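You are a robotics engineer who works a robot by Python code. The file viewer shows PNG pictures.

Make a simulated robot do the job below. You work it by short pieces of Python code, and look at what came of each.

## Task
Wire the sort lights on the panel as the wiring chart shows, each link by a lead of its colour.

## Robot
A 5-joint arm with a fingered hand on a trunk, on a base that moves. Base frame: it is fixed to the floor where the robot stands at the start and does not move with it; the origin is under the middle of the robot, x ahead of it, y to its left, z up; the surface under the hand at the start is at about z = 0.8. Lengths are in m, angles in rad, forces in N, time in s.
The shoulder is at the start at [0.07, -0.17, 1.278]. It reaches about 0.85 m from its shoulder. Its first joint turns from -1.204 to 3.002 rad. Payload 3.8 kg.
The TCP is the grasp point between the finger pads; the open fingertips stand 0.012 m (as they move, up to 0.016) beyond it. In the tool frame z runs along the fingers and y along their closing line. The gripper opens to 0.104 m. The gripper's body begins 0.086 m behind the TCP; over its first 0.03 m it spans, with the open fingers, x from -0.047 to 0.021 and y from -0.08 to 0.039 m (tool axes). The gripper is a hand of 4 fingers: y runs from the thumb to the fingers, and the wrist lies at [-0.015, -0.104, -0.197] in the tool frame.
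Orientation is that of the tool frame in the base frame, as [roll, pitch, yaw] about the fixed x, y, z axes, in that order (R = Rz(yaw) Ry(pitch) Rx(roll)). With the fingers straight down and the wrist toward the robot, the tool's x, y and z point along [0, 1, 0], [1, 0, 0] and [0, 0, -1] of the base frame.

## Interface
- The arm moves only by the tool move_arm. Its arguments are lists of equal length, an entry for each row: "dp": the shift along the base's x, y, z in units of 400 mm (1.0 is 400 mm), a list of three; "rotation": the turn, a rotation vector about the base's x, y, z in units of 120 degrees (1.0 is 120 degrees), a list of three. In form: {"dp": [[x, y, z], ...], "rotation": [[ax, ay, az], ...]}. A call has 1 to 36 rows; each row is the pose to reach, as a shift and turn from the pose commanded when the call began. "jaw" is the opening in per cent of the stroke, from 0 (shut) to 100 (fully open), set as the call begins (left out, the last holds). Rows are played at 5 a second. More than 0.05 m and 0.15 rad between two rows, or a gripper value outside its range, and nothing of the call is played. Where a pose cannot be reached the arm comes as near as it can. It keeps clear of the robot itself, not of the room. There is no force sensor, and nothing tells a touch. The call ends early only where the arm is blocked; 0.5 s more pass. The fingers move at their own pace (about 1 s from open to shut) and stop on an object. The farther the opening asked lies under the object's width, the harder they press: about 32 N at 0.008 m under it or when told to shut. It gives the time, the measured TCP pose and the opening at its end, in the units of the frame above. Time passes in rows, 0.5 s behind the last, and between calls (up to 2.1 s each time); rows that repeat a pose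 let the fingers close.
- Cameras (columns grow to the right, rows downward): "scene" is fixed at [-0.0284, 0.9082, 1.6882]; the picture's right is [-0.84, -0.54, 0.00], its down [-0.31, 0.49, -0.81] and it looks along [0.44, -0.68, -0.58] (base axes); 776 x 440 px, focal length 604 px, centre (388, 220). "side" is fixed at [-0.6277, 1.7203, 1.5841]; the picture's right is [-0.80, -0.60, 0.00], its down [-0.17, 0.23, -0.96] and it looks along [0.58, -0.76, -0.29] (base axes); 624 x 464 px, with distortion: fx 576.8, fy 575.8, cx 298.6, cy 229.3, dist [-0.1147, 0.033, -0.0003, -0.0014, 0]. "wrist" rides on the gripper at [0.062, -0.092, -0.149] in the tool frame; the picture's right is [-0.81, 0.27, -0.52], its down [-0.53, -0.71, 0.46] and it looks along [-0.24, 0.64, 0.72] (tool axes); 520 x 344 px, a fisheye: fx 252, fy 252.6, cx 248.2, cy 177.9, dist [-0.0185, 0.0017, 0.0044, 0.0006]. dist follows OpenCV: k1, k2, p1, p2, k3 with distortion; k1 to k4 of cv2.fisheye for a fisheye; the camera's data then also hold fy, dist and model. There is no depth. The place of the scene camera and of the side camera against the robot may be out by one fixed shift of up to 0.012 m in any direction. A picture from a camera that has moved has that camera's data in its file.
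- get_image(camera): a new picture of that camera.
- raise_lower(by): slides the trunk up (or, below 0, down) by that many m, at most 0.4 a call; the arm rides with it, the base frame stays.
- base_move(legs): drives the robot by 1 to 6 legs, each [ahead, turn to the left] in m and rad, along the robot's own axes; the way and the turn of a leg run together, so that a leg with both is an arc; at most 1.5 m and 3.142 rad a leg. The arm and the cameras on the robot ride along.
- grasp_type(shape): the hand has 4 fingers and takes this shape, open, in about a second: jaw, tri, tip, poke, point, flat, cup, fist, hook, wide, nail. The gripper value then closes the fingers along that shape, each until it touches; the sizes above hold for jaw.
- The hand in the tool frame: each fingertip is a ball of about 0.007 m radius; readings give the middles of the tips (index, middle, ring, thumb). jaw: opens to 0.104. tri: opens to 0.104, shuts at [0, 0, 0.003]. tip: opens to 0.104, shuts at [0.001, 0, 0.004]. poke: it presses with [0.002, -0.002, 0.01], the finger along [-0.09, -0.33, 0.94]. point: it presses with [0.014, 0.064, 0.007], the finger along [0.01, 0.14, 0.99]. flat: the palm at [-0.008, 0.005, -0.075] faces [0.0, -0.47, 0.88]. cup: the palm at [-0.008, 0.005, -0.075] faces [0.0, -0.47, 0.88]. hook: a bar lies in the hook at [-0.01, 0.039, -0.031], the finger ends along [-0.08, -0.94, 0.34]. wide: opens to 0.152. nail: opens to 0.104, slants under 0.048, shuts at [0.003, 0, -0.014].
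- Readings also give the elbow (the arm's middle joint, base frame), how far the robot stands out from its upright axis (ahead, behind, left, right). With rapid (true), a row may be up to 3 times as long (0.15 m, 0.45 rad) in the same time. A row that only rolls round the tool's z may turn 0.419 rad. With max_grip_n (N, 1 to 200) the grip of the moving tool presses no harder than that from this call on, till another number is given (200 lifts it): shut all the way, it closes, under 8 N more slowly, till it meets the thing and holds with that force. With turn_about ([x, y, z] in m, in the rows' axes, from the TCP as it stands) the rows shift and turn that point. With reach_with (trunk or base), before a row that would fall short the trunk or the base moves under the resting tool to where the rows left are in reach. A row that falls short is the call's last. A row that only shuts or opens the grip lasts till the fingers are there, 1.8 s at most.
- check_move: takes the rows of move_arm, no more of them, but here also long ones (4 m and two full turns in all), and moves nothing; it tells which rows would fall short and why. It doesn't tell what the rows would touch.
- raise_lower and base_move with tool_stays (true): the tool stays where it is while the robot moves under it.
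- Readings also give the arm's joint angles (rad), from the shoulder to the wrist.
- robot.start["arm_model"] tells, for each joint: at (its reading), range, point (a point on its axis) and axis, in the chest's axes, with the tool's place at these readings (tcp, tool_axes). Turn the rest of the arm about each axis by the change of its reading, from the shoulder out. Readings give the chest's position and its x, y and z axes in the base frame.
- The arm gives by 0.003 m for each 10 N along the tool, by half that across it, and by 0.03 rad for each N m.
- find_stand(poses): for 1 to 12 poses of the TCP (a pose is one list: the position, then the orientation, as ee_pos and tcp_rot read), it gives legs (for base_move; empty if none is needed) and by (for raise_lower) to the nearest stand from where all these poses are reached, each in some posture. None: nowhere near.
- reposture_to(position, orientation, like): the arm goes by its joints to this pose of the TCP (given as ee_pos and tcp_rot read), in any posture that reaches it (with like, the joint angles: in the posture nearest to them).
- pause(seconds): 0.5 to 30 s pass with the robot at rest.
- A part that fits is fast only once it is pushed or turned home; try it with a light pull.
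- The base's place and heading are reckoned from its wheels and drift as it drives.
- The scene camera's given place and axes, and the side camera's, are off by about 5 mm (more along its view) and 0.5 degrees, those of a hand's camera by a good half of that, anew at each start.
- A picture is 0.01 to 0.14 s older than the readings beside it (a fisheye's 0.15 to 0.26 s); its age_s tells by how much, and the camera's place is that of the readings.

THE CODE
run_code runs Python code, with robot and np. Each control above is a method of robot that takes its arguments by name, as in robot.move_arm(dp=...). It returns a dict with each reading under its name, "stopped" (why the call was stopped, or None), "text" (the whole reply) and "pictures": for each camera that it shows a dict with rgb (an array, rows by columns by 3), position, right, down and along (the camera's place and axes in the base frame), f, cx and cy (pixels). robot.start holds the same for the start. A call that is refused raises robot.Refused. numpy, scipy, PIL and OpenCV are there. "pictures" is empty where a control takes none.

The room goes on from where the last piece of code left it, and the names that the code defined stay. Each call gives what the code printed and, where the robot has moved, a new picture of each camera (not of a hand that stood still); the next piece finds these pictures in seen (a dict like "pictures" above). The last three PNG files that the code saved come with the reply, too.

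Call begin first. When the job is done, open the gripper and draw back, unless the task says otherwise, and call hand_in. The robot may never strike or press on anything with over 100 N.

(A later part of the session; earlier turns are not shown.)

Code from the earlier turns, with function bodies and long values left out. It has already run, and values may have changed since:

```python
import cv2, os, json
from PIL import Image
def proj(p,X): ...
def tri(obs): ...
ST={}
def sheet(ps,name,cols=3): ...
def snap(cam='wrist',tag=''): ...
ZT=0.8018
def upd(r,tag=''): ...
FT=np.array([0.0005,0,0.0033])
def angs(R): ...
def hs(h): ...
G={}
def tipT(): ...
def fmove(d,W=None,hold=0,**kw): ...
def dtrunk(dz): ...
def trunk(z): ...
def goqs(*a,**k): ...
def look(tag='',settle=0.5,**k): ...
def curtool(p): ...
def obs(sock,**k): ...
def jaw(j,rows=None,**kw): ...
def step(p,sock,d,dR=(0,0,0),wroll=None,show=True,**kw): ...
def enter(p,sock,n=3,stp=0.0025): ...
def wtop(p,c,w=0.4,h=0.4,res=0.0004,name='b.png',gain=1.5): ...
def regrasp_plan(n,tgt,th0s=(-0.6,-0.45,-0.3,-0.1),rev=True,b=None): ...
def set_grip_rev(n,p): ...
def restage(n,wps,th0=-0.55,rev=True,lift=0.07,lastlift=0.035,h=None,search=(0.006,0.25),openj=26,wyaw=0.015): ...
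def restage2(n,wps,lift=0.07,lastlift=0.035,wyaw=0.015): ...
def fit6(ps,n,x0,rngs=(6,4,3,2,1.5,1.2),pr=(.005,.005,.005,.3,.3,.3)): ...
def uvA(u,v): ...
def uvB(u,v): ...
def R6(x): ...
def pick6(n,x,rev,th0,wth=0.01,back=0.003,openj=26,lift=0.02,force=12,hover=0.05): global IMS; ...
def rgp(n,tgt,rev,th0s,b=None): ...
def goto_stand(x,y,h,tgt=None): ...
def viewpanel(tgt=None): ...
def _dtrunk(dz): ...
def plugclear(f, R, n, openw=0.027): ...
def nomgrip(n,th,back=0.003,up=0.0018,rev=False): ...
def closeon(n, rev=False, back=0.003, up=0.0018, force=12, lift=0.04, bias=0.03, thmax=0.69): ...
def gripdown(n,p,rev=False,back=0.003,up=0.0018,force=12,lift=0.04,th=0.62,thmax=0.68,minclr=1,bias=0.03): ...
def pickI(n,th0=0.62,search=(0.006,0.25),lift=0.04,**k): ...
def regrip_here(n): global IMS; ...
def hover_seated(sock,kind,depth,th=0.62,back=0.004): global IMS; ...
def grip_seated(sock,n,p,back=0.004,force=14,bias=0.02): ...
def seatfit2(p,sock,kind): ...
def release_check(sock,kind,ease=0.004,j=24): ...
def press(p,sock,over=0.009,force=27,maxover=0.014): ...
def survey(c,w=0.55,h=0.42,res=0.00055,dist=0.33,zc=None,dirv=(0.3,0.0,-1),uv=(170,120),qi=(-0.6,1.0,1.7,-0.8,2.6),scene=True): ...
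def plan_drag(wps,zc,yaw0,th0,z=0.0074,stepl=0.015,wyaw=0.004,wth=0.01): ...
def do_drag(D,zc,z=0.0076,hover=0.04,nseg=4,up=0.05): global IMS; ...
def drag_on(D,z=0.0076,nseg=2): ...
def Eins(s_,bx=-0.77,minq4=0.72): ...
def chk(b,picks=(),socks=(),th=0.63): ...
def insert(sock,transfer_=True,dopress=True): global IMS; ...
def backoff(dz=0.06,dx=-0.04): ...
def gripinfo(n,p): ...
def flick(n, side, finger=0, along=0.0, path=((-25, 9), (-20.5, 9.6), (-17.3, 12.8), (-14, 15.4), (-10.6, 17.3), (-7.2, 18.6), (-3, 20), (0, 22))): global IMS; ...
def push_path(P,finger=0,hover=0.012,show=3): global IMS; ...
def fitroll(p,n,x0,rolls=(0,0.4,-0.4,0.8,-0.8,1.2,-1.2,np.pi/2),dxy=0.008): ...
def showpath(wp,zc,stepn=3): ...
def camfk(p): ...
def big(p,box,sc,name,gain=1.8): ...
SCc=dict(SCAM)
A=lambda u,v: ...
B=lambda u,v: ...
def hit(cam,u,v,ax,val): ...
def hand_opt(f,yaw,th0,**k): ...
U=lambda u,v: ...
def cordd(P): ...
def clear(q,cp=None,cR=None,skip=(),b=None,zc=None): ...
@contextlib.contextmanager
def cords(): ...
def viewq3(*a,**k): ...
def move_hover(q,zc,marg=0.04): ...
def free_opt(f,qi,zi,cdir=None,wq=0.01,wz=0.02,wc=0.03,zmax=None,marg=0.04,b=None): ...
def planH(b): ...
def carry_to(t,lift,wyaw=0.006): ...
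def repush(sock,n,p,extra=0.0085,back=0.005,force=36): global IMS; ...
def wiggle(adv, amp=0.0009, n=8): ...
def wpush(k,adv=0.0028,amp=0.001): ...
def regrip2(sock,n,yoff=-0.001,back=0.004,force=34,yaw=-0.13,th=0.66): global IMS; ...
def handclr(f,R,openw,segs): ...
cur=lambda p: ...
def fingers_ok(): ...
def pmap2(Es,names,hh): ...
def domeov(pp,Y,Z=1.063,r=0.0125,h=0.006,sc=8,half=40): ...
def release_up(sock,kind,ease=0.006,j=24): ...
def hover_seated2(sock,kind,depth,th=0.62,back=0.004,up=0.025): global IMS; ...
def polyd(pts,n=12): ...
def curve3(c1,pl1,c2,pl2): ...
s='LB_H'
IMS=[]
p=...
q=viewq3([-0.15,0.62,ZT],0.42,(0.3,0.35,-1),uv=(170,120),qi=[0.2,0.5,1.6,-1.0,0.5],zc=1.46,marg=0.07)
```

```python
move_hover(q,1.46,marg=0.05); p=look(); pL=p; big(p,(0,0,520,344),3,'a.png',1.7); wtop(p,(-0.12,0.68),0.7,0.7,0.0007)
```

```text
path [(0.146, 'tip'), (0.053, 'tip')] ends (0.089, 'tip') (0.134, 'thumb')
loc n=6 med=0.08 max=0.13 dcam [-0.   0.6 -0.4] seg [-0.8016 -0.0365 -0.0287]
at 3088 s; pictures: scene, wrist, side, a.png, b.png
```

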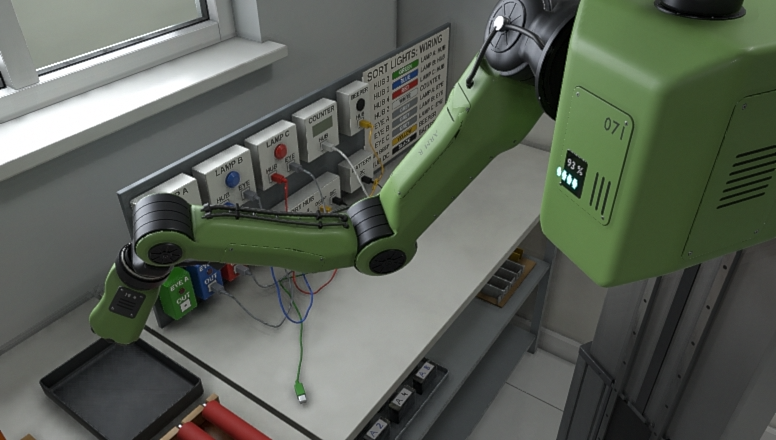

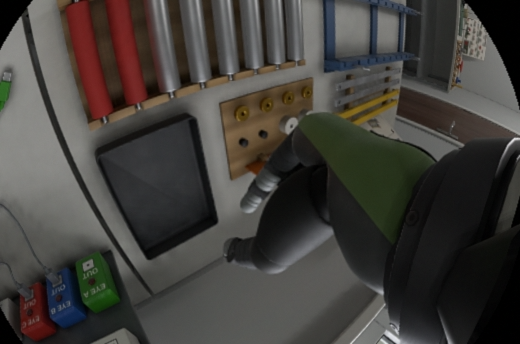

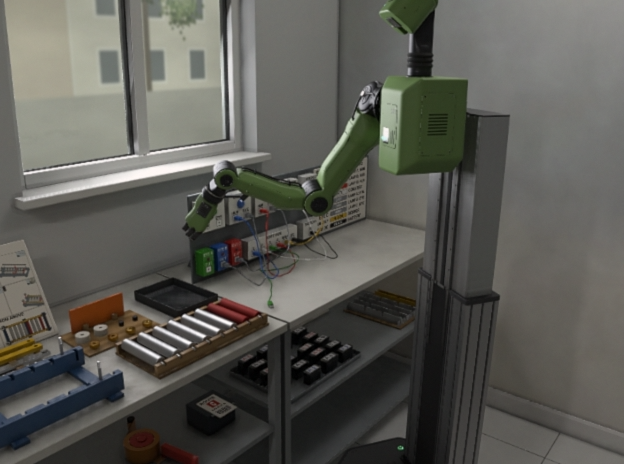

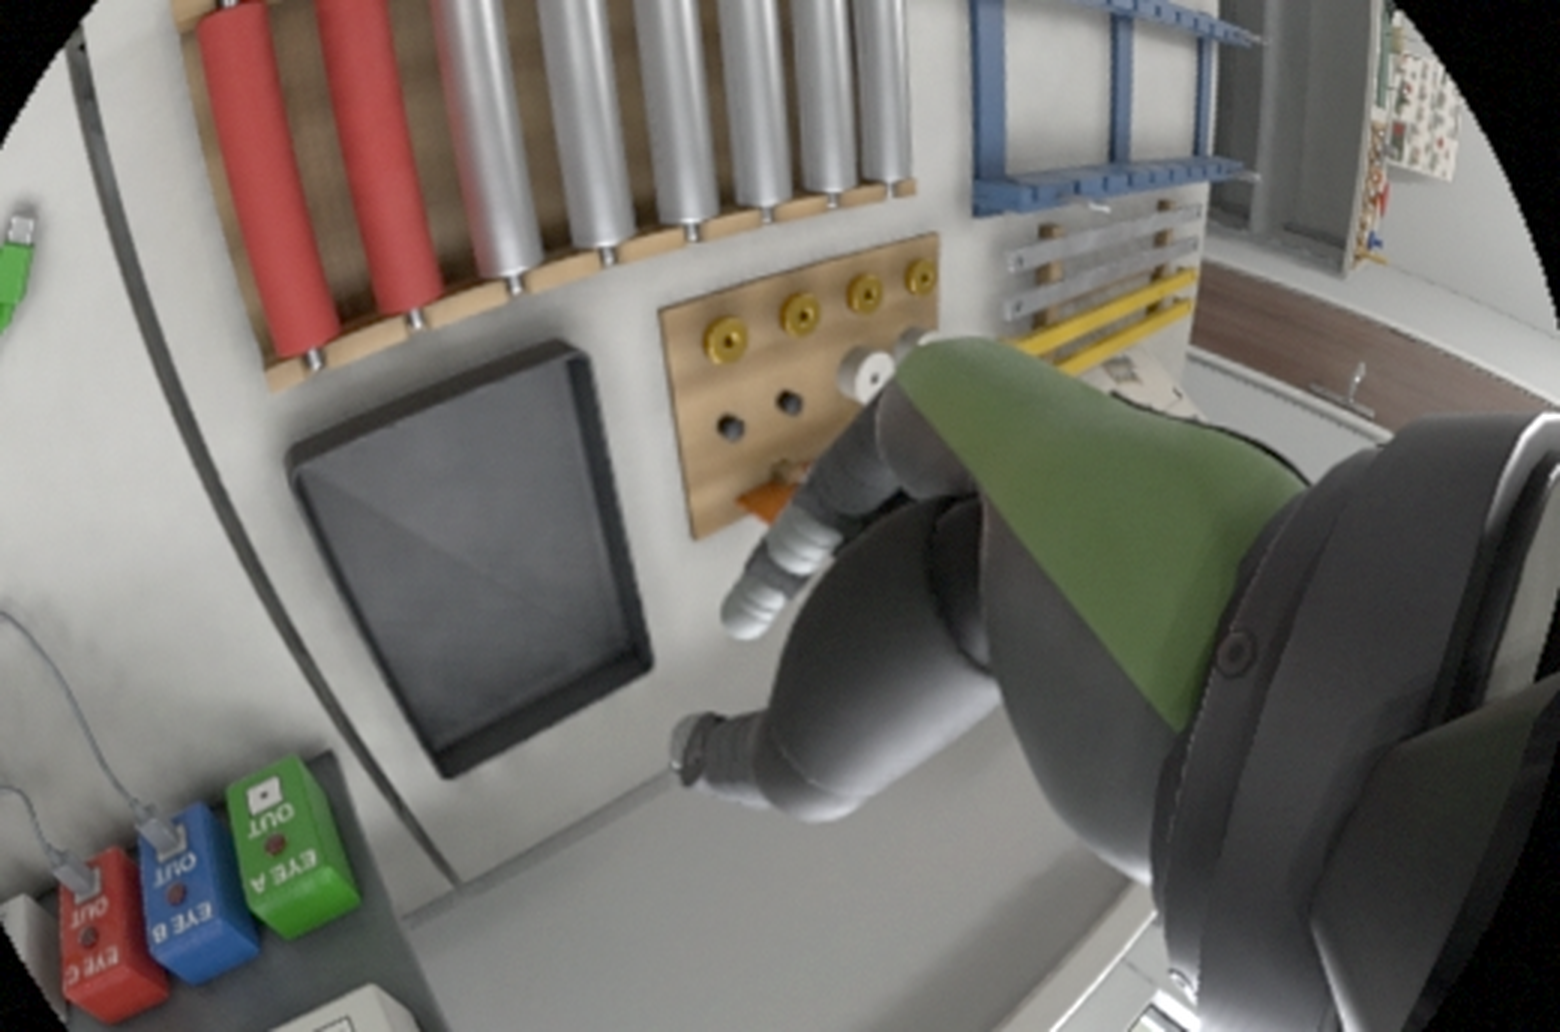

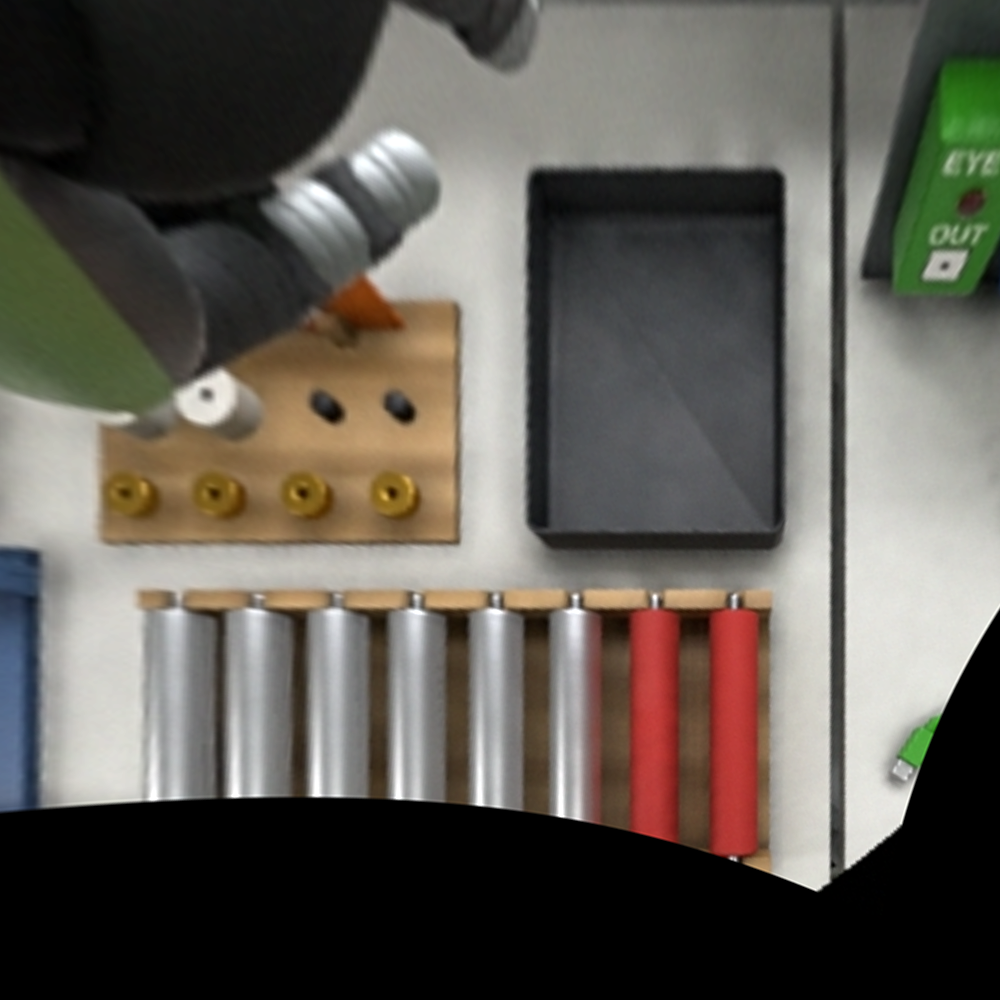

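```python
sc=snap('scene'); big(sc,(150,370,300,440),8,'a.png',1.6)
for yw in (0,np.pi):
    for th in (-0.3,0,0.3):
        print(yw,th,hs(hand_opt([-0.28,0.515,0.838],yw,th,wth=0.005)))
```

```text
0 -0.3 q [ 0.89  0.22  0.3  -1.96  2.2 ] zc 1.338 err [-0.4 -0.3  0. ] dyaw -0.02 th -0.48 roll 0.03
0 0 q [ 0.88  0.22  0.31 -1.96  2.2 ] zc 1.340 err [-0.4 -0.3  0. ] dyaw -0.02 th -0.48 roll 0.03
0 0.3 q [ 0.88  0.22  0.32 -1.96  2.21] zc 1.341 err [-0.4 -0.4  0. ] dyaw -0.02 th -0.47 roll 0.03
3.141592653589793 -0.3 q [-0.15  0.21  1.52 -0.49 -0.65] zc 1.425 err [-0.1  0.   1.4] dyaw -0.01 th -0.67 roll -0.00
3.141592653589793 0 q [-0.15  0.21  1.52 -0.49 -0.65] zc 1.425 err [-0.1  0.   1.4] dyaw -0.01 th -0.67 roll -0.00
3.141592653589793 0.3 q [-0.15  0.21  1.52 -0.49 -0.65] zc 1.425 err [-0.1  0.   1.4] dyaw -0.01 th -0.67 roll 0.00
at 3088 s; pictures: a.png
```

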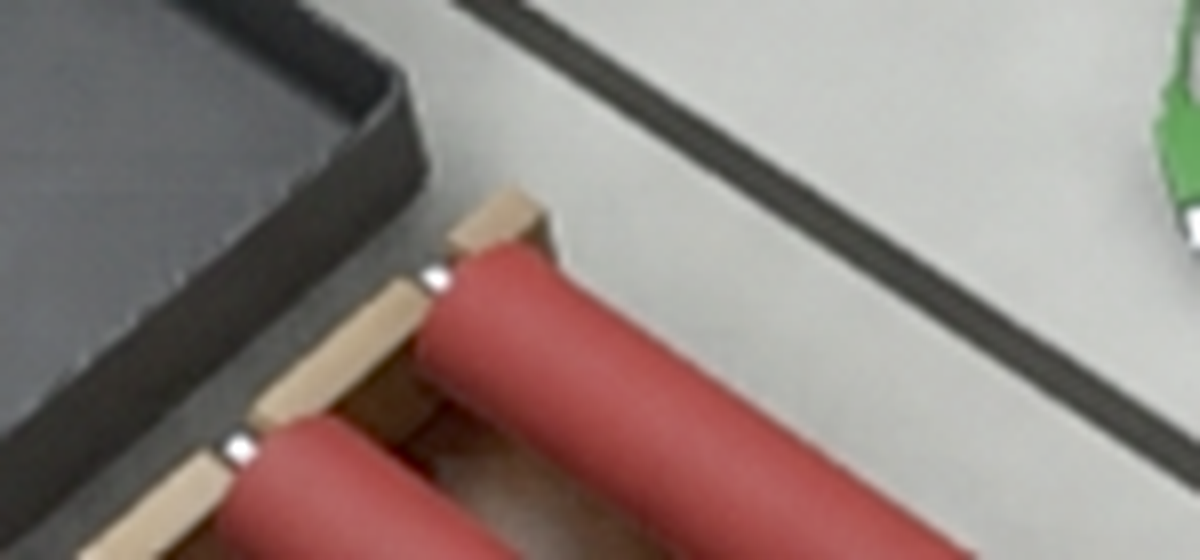

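```python
A1,e=tri([(SCc,(204.0,404.3)),(pL['P'],(104.6,118.6))]); print(A1,e)
A2,e=tri([(SCc,(179.4,425.6)),(pL['P'],(138.6,105.6))]); print(A2,e)
fR=np.array([-0.27,A1[1],A1[2]-0.002])
hR=hand_opt(fR,np.pi,-0.6,wth=0.005); print(hs(hR))
showpath([hR['q']],1.48,stepn=5)
```

```text
[-0.1988  0.5167  0.8368] [array([ 0.6, -0. ]), array([0.6, 0.3])]
[-0.1979  0.568   0.836 ] [array([0.6, 0. ]), array([0.6, 0.3])]
q [-0.13  0.22  1.49 -0.47 -0.65] zc 1.425 err [-0.2  0.1  3.1] dyaw -0.01 th -0.67 roll -0.00
[ 0.35  0.28  1.55 -1.34 -1.2 ] [-0.164  0.571  1.064] maxX -0.150 [(0.181, 'tip'), (0.19, 'tip'), (0.956, 'upper')]
[ 0.05  0.24  1.51 -0.8  -0.85] [-0.222  0.547  0.947] maxX -0.210 [(0.072, 'tip'), (0.229, 'tip'), (0.917, 'upper')]
[-0.13  0.22  1.49 -0.47 -0.65] [-0.272  0.517  0.896] maxX -0.260 [(0.025, 'tip'), (0.269, 'tip'), (0.87, 'upper')]
at 3088 s; pictures: none, as the robot has not moved
```

```python
trunk(1.48); jaw(37); goqs([hR['q']]); p=look(); f=p['tp']+p['tR']@FT; print(f,angs(p['tR']),ST['r']['grip_width'],ST['r']['fingertips'])
def ovl(p,pts,box=(100,80,360,320),sc=4,name='a.png',gain=1.7,col=(255,0,255)):
    x0,y0,x1,y1=box; im=np.array(Image.fromarray(np.clip(255*(p['rgb'][y0:y1,x0:x1]/255.)**0.7*gain/1.5,0,255).astype(np.uint8)).resize(((x1-x0)*sc,(y1-y0)*sc),Image.LANCZOS))
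    if len(pts):
        for u in proj(p['P'],np.array(pts)):
            if np.isfinite(u).all() and abs(u).max()<5000: cv2.circle(im,(int((u[0]-x0+0.5)*sc),int((u[1]-y0+0.5)*sc)),1,col,-1)
    if name: Image.fromarray(im).save(name)
    return im
a=np.linspace(0,6.283,40)
RP=[[x,0.5167+0.015*np.cos(t),0.8368+0.015*np.sin(t)] for x in (-0.205,-0.27,-0.36) for t in a]
ovl(p,RP,box=(40,60,400,340),sc=3)
```

```text
localize: too few 0
[-0.2693  0.5156  0.8938] (np.float64(3.1210549122749436), np.float64(-0.6676390961700096), np.float64(-0.003263709000810729)) 0.0383 [[-0.0001, 0.0252, 0.0036], [-0.0077, -0.0026, -0.0476], [-0.0249, -0.0065, -0.0554], [-0.0003, -0.0261, 0.0026]]
at 3092 s; pictures: scene, wrist, side, a.png
```

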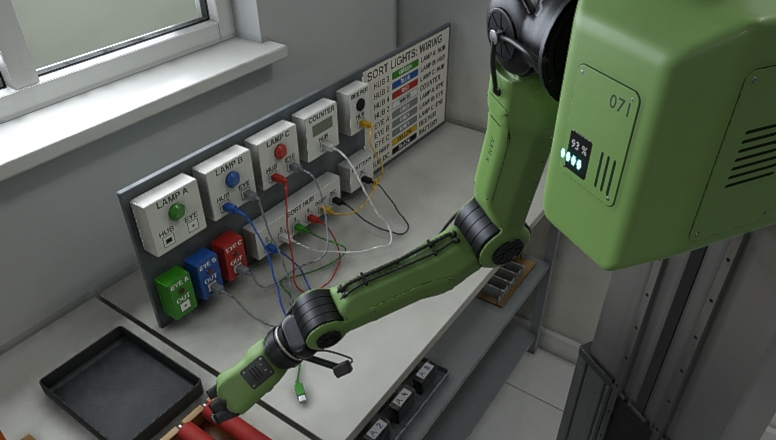

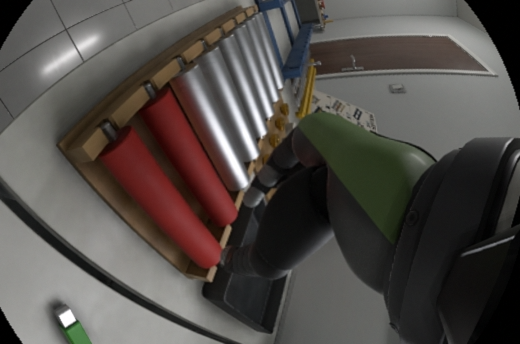

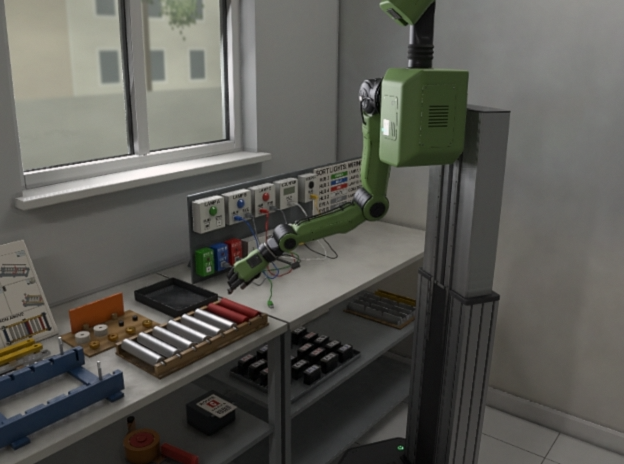

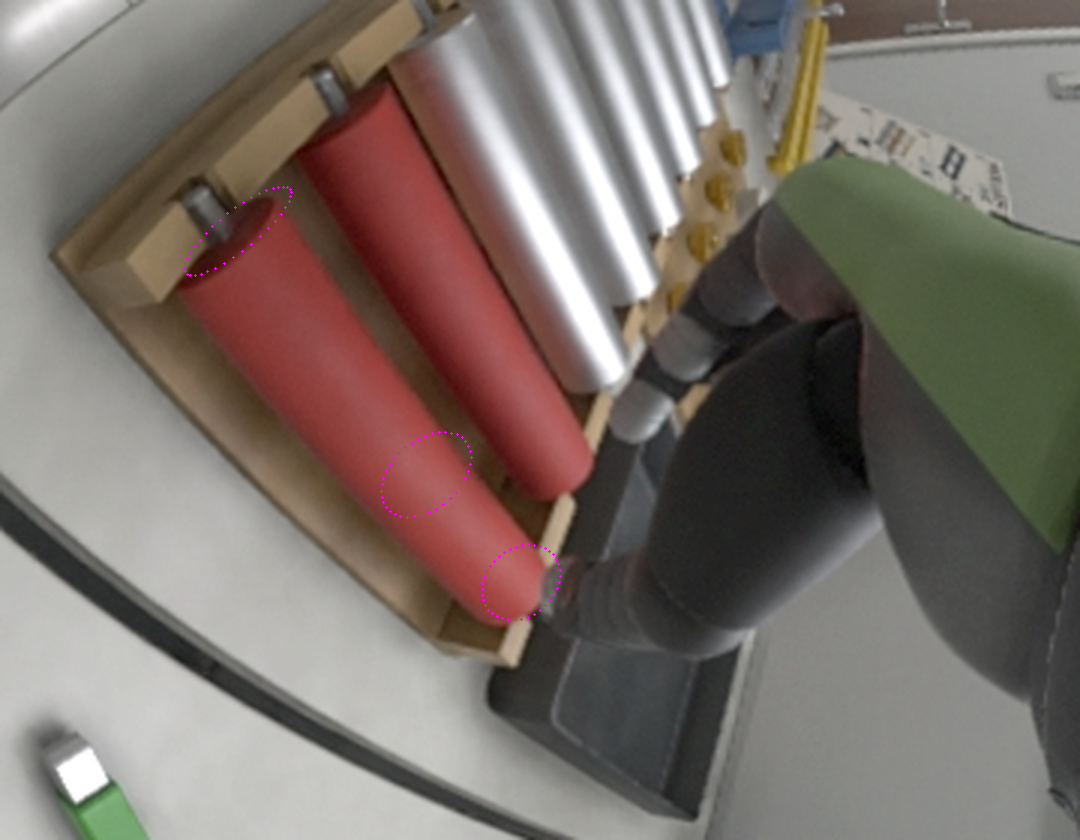

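```python
dtrunk(-0.035); p=look(verbose=False); f=p['tp']+p['tR']@FT; print(f); ovl(p,RP,box=(40,60,400,340),sc=3,name='a.png')
dtrunk(0.833-f[2]); p=look(verbose=False); f=p['tp']+p['tR']@FT; print(f,ST['r']['fingertips']); ovl(p,RP,box=(40,60,400,340),sc=3,name='b.png')
```

```text
localize: too few 0
[-0.2699  0.5161  0.8585]
localize: too few 0
[-0.2699  0.5157  0.833 ] [[-0.0001, 0.0262, 0.004], [-0.0077, -0.0026, -0.0476], [-0.0249, -0.0065, -0.0554], [-0.0003, -0.0261, 0.0026]]
at 3095 s; pictures: scene, wrist, side, a.png, b.png
```

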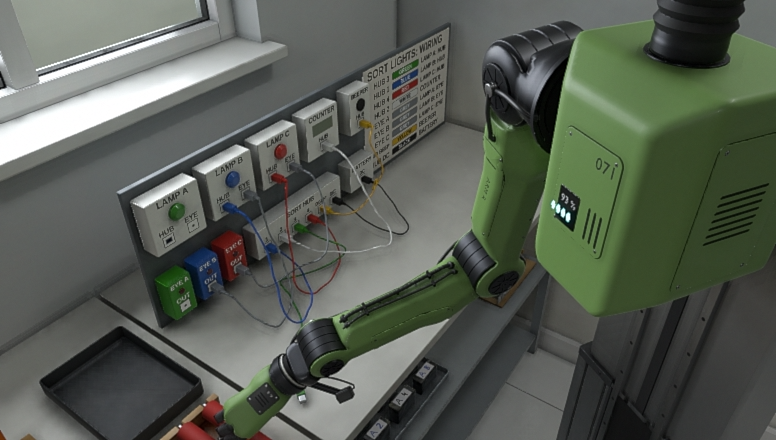

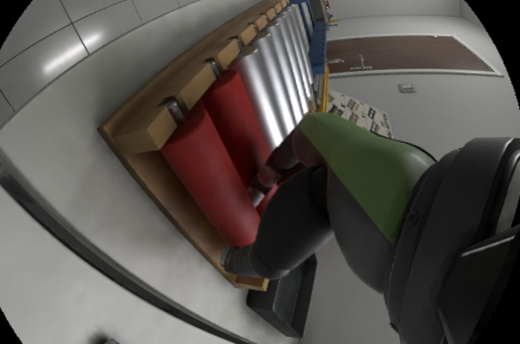

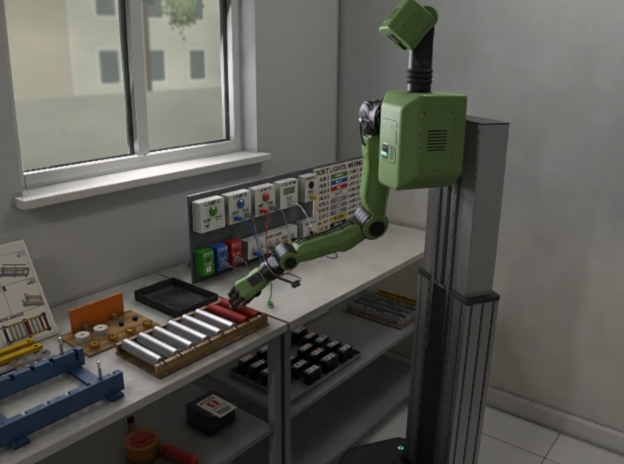

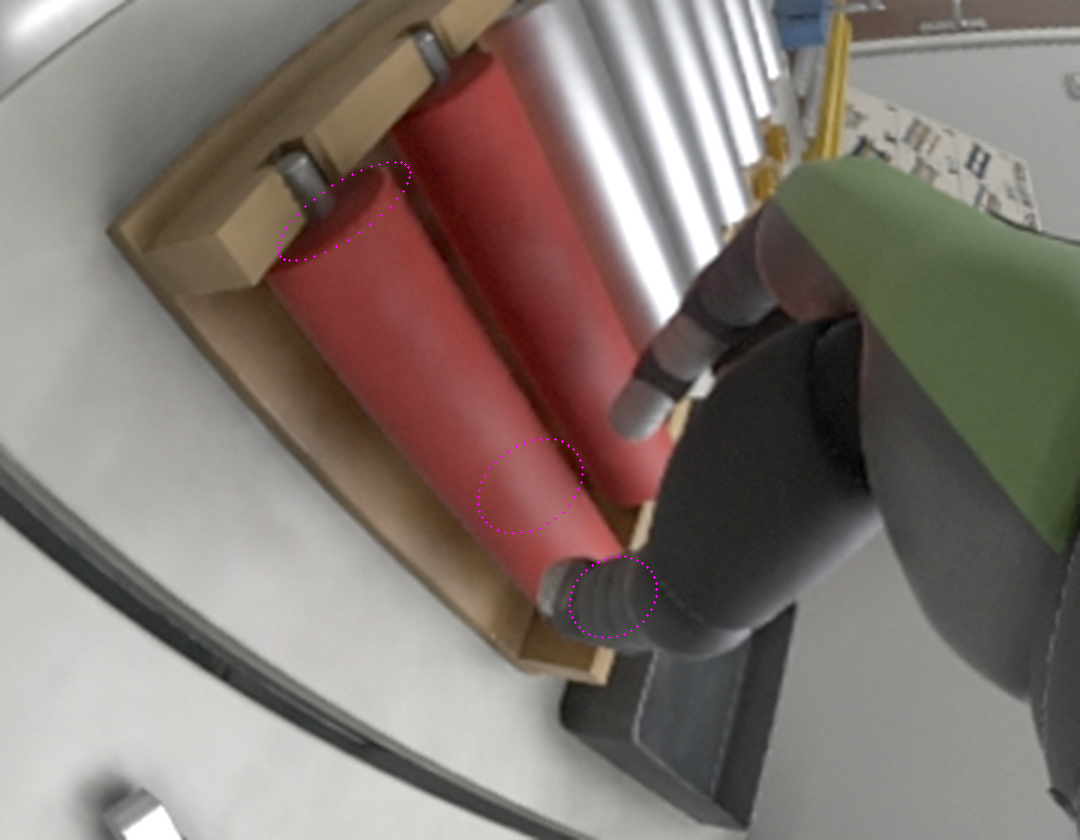

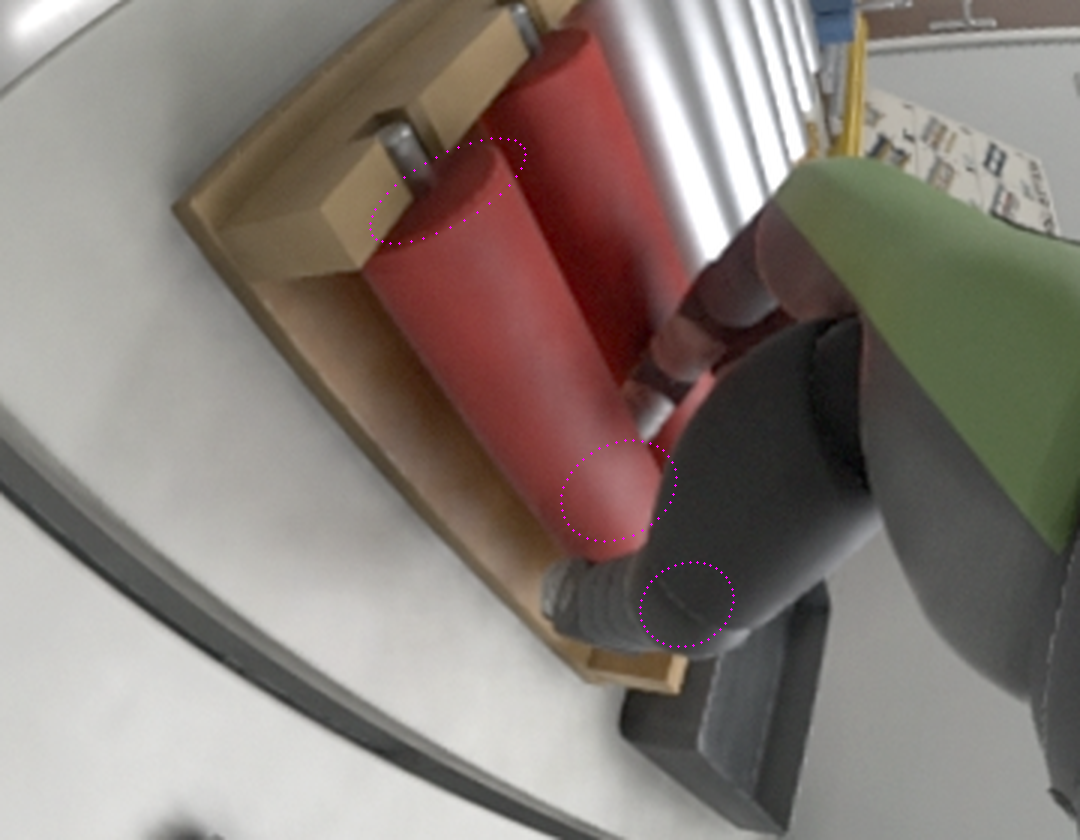

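```python
r=jaw(0,rows=8,max_grip_n=8); print(r['grip_width'],r['fingertips']); p0_=look(verbose=False); ovl(p0_,[],box=(40,60,400,340),sc=3,name='a.png')
```

```text
0.0288 [[0.0004, 0.0195, 0.004], [-0.0076, -0.0019, -0.0595], [-0.0246, -0.0041, -0.0658], [0.0002, -0.0221, 0.002]]
localize: too few 0
at 3098 s; pictures: scene, wrist, side, a.png
```

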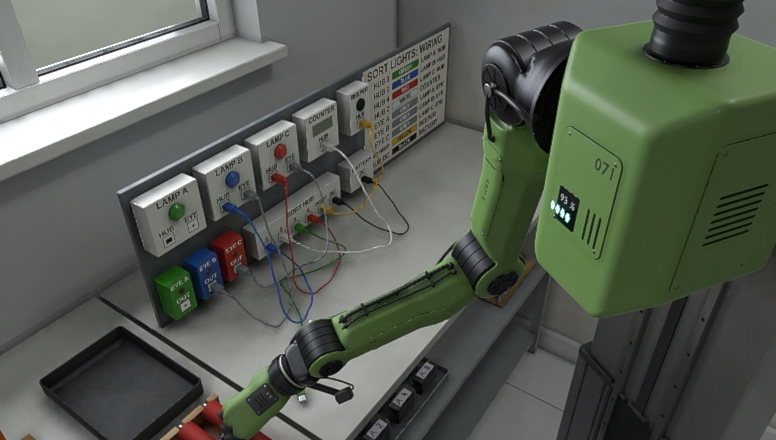

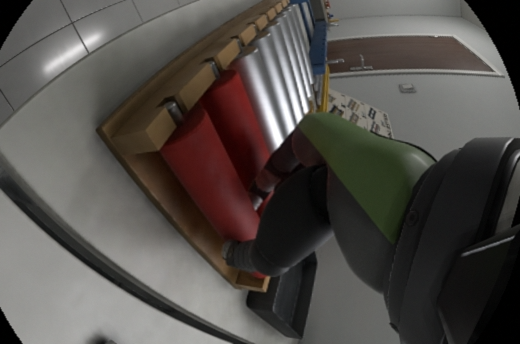

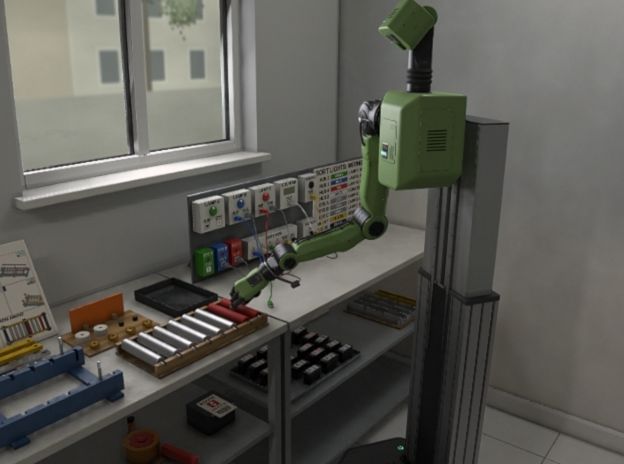

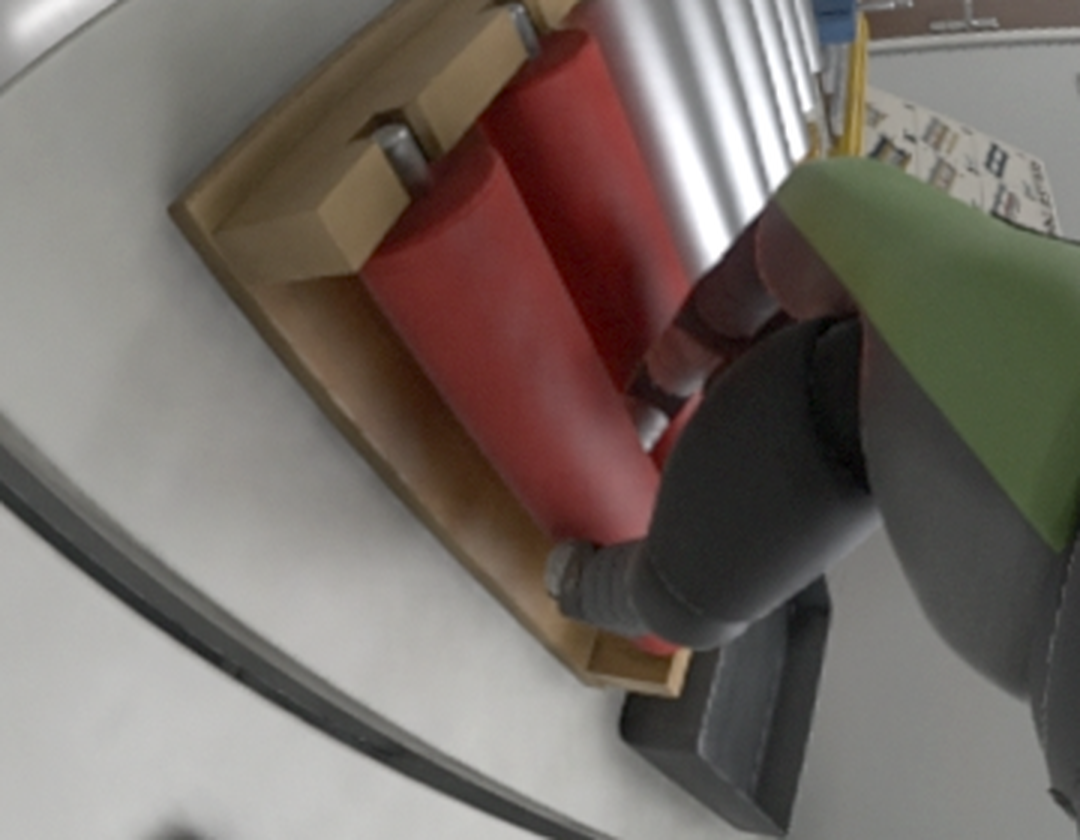

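```python
dtrunk(0.004); upd(robot.pause(seconds=0.6)); p1_=look(verbose=False); print(ST['r']['grip_width'],ST['r']['fingertips'])
i0=ovl(p0_,[],box=(130,70,230,170),sc=7,name=None); i1=ovl(p1_,[],box=(130,70,230,170),sc=7,name=None); Image.fromarray(np.hstack([i0,i1])).save('a.png')
```

```text
localize: too few 0
0.0286 [[0.0005, 0.019, 0.0047], [-0.0076, -0.0019, -0.0595], [-0.0246, -0.0041, -0.0658], [0.0007, -0.0225, 0.002]]
at 3100 s; pictures: scene, wrist, side, a.png
```

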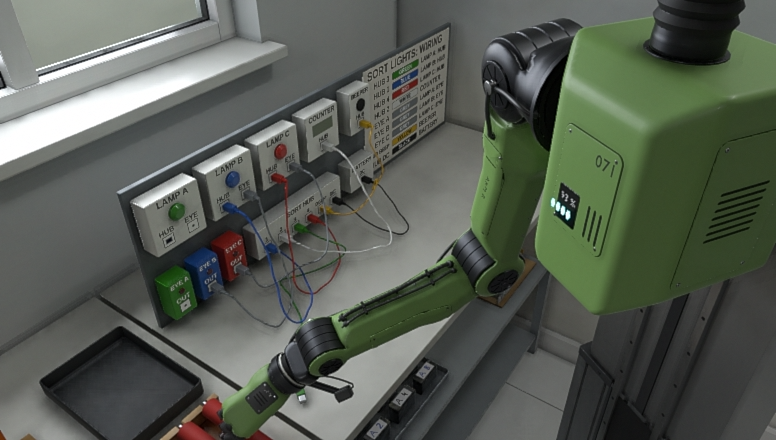

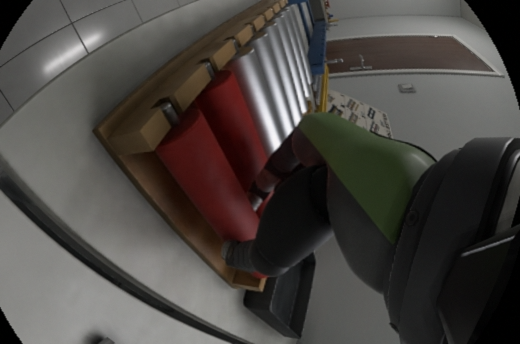

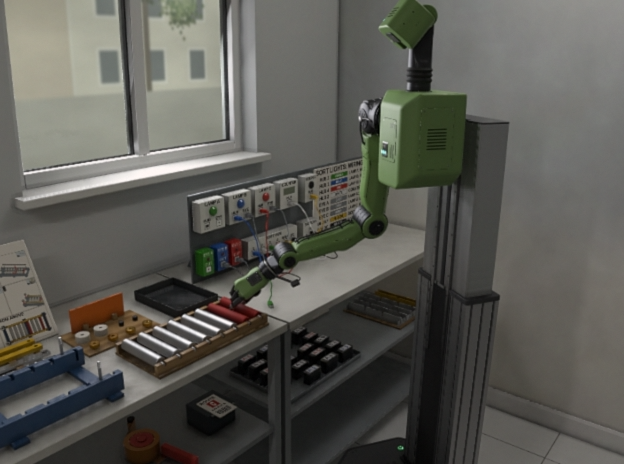

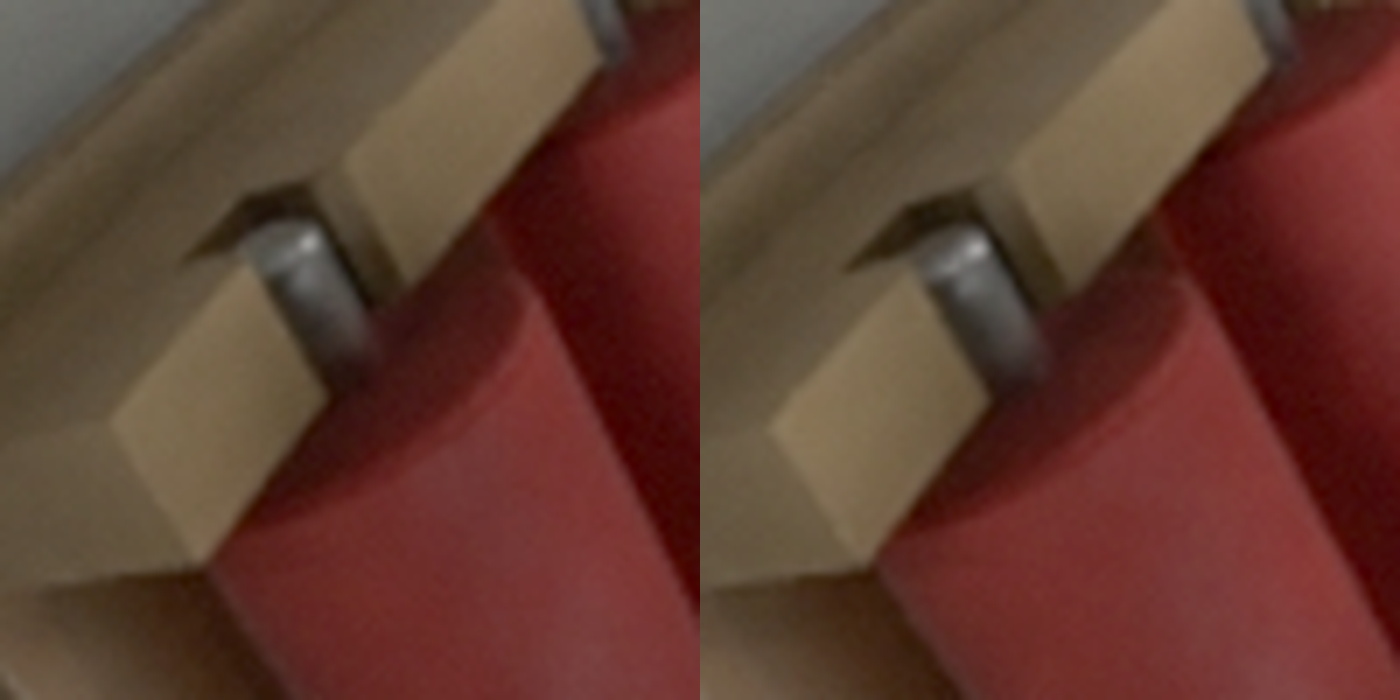

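```python
dtrunk(0.003); upd(robot.pause(seconds=0.6)); p2_=look(verbose=False); print(ST['r']['grip_width'],ST['r']['fingertips'])
sc2=snap('scene')
def crop(p,box,sc,gain=1.6):
    x0,y0,x1,y1=box; return np.array(Image.fromarray(np.clip(255*(p['rgb'][y0:y1,x0:x1]/255.)**0.7*gain/1.5,0,255).astype(np.uint8)).resize(((x1-x0)*sc,(y1-y0)*sc),Image.LANCZOS))
Image.fromarray(np.hstack([crop(sc,(170,380,240,440),10),crop(sc2,(170,380,240,440),10)])).save('a.png')
Image.fromarray(np.hstack([crop(p0_,(130,70,230,170),7),crop(p2_,(130,70,230,170),7)])).save('b.png')
```

```text
localize: too few 0
0.0273 [[0.0005, 0.019, 0.0047], [-0.0076, -0.0019, -0.0595], [-0.0246, -0.0041, -0.0658], [-0.0002, -0.0217, 0.0033]]
at 3102 s; pictures: scene, wrist, side, a.png, b.png
```

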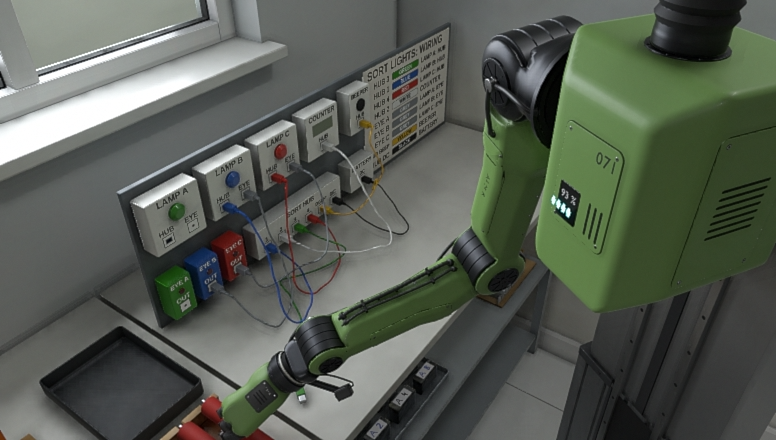

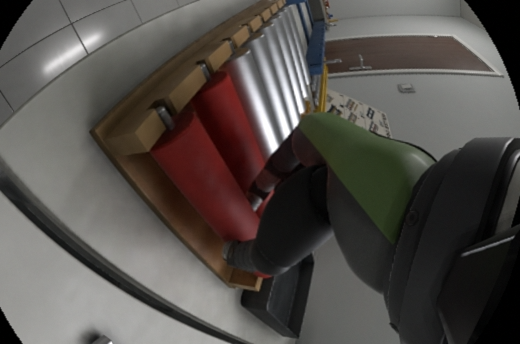

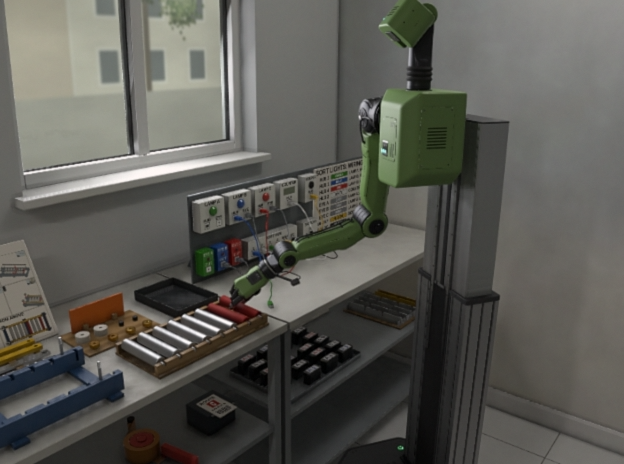

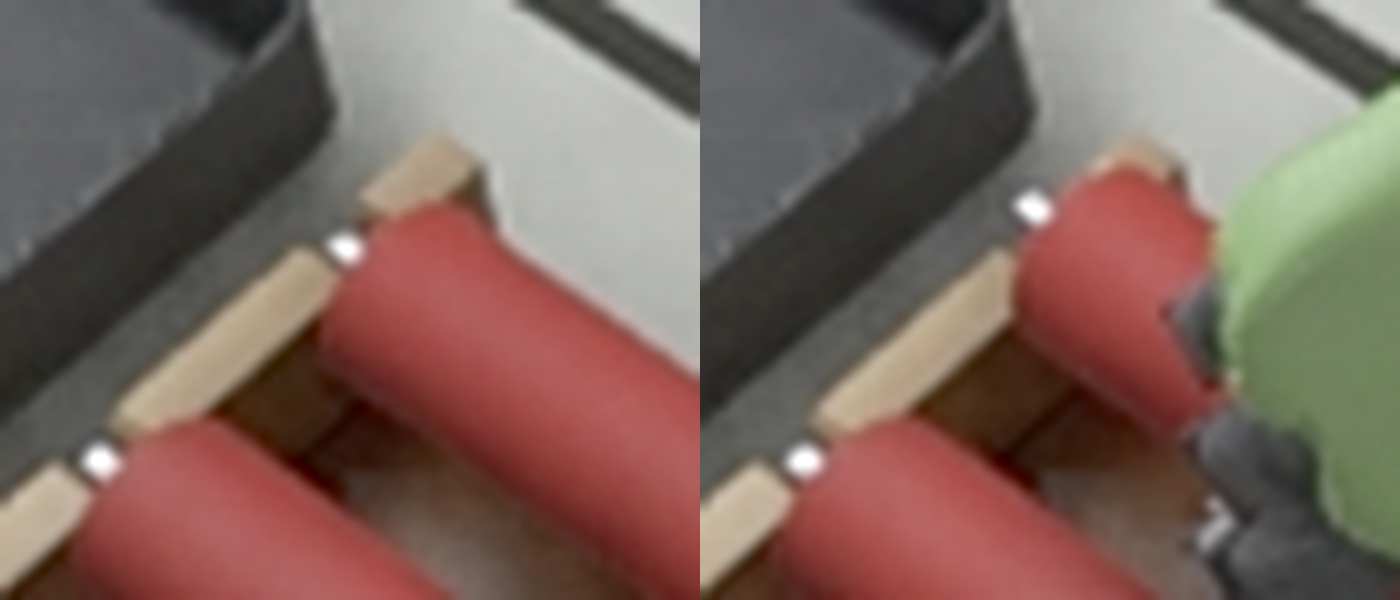

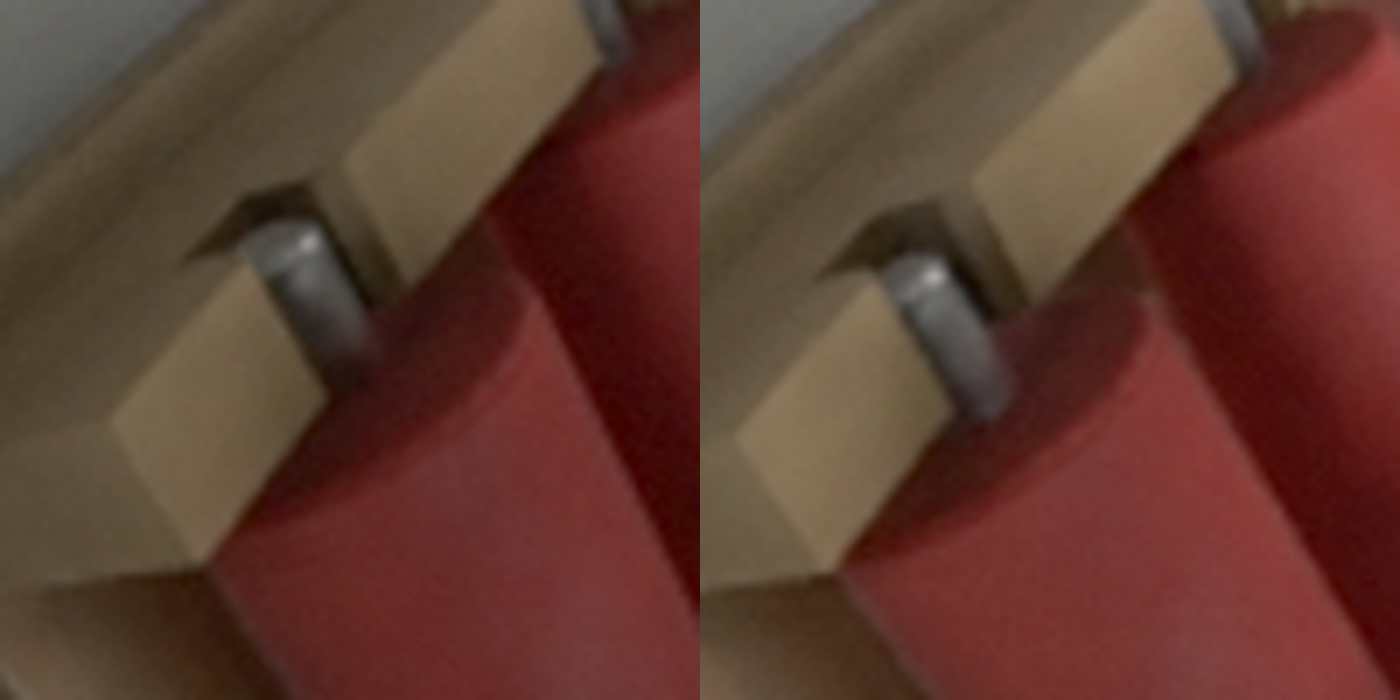

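```python
dtrunk(-0.007); upd(robot.pause(seconds=0.5)); jaw(37,rows=3); dtrunk(0.062); p=look(verbose=False); sc2=snap('scene')
Image.fromarray(np.hstack([crop(sc,(170,380,240,440),10),crop(sc2,(170,380,240,440),10)])).save('a.png')
ovl(p,RP,box=(40,60,400,340),sc=3,name='b.png')
big(snap('side'),(0,270,200,420),7,'c.png',1.6)
```

```text
localize: too few 0
at 3106 s; pictures: scene, wrist, side, a.png, b.png, c.png
```

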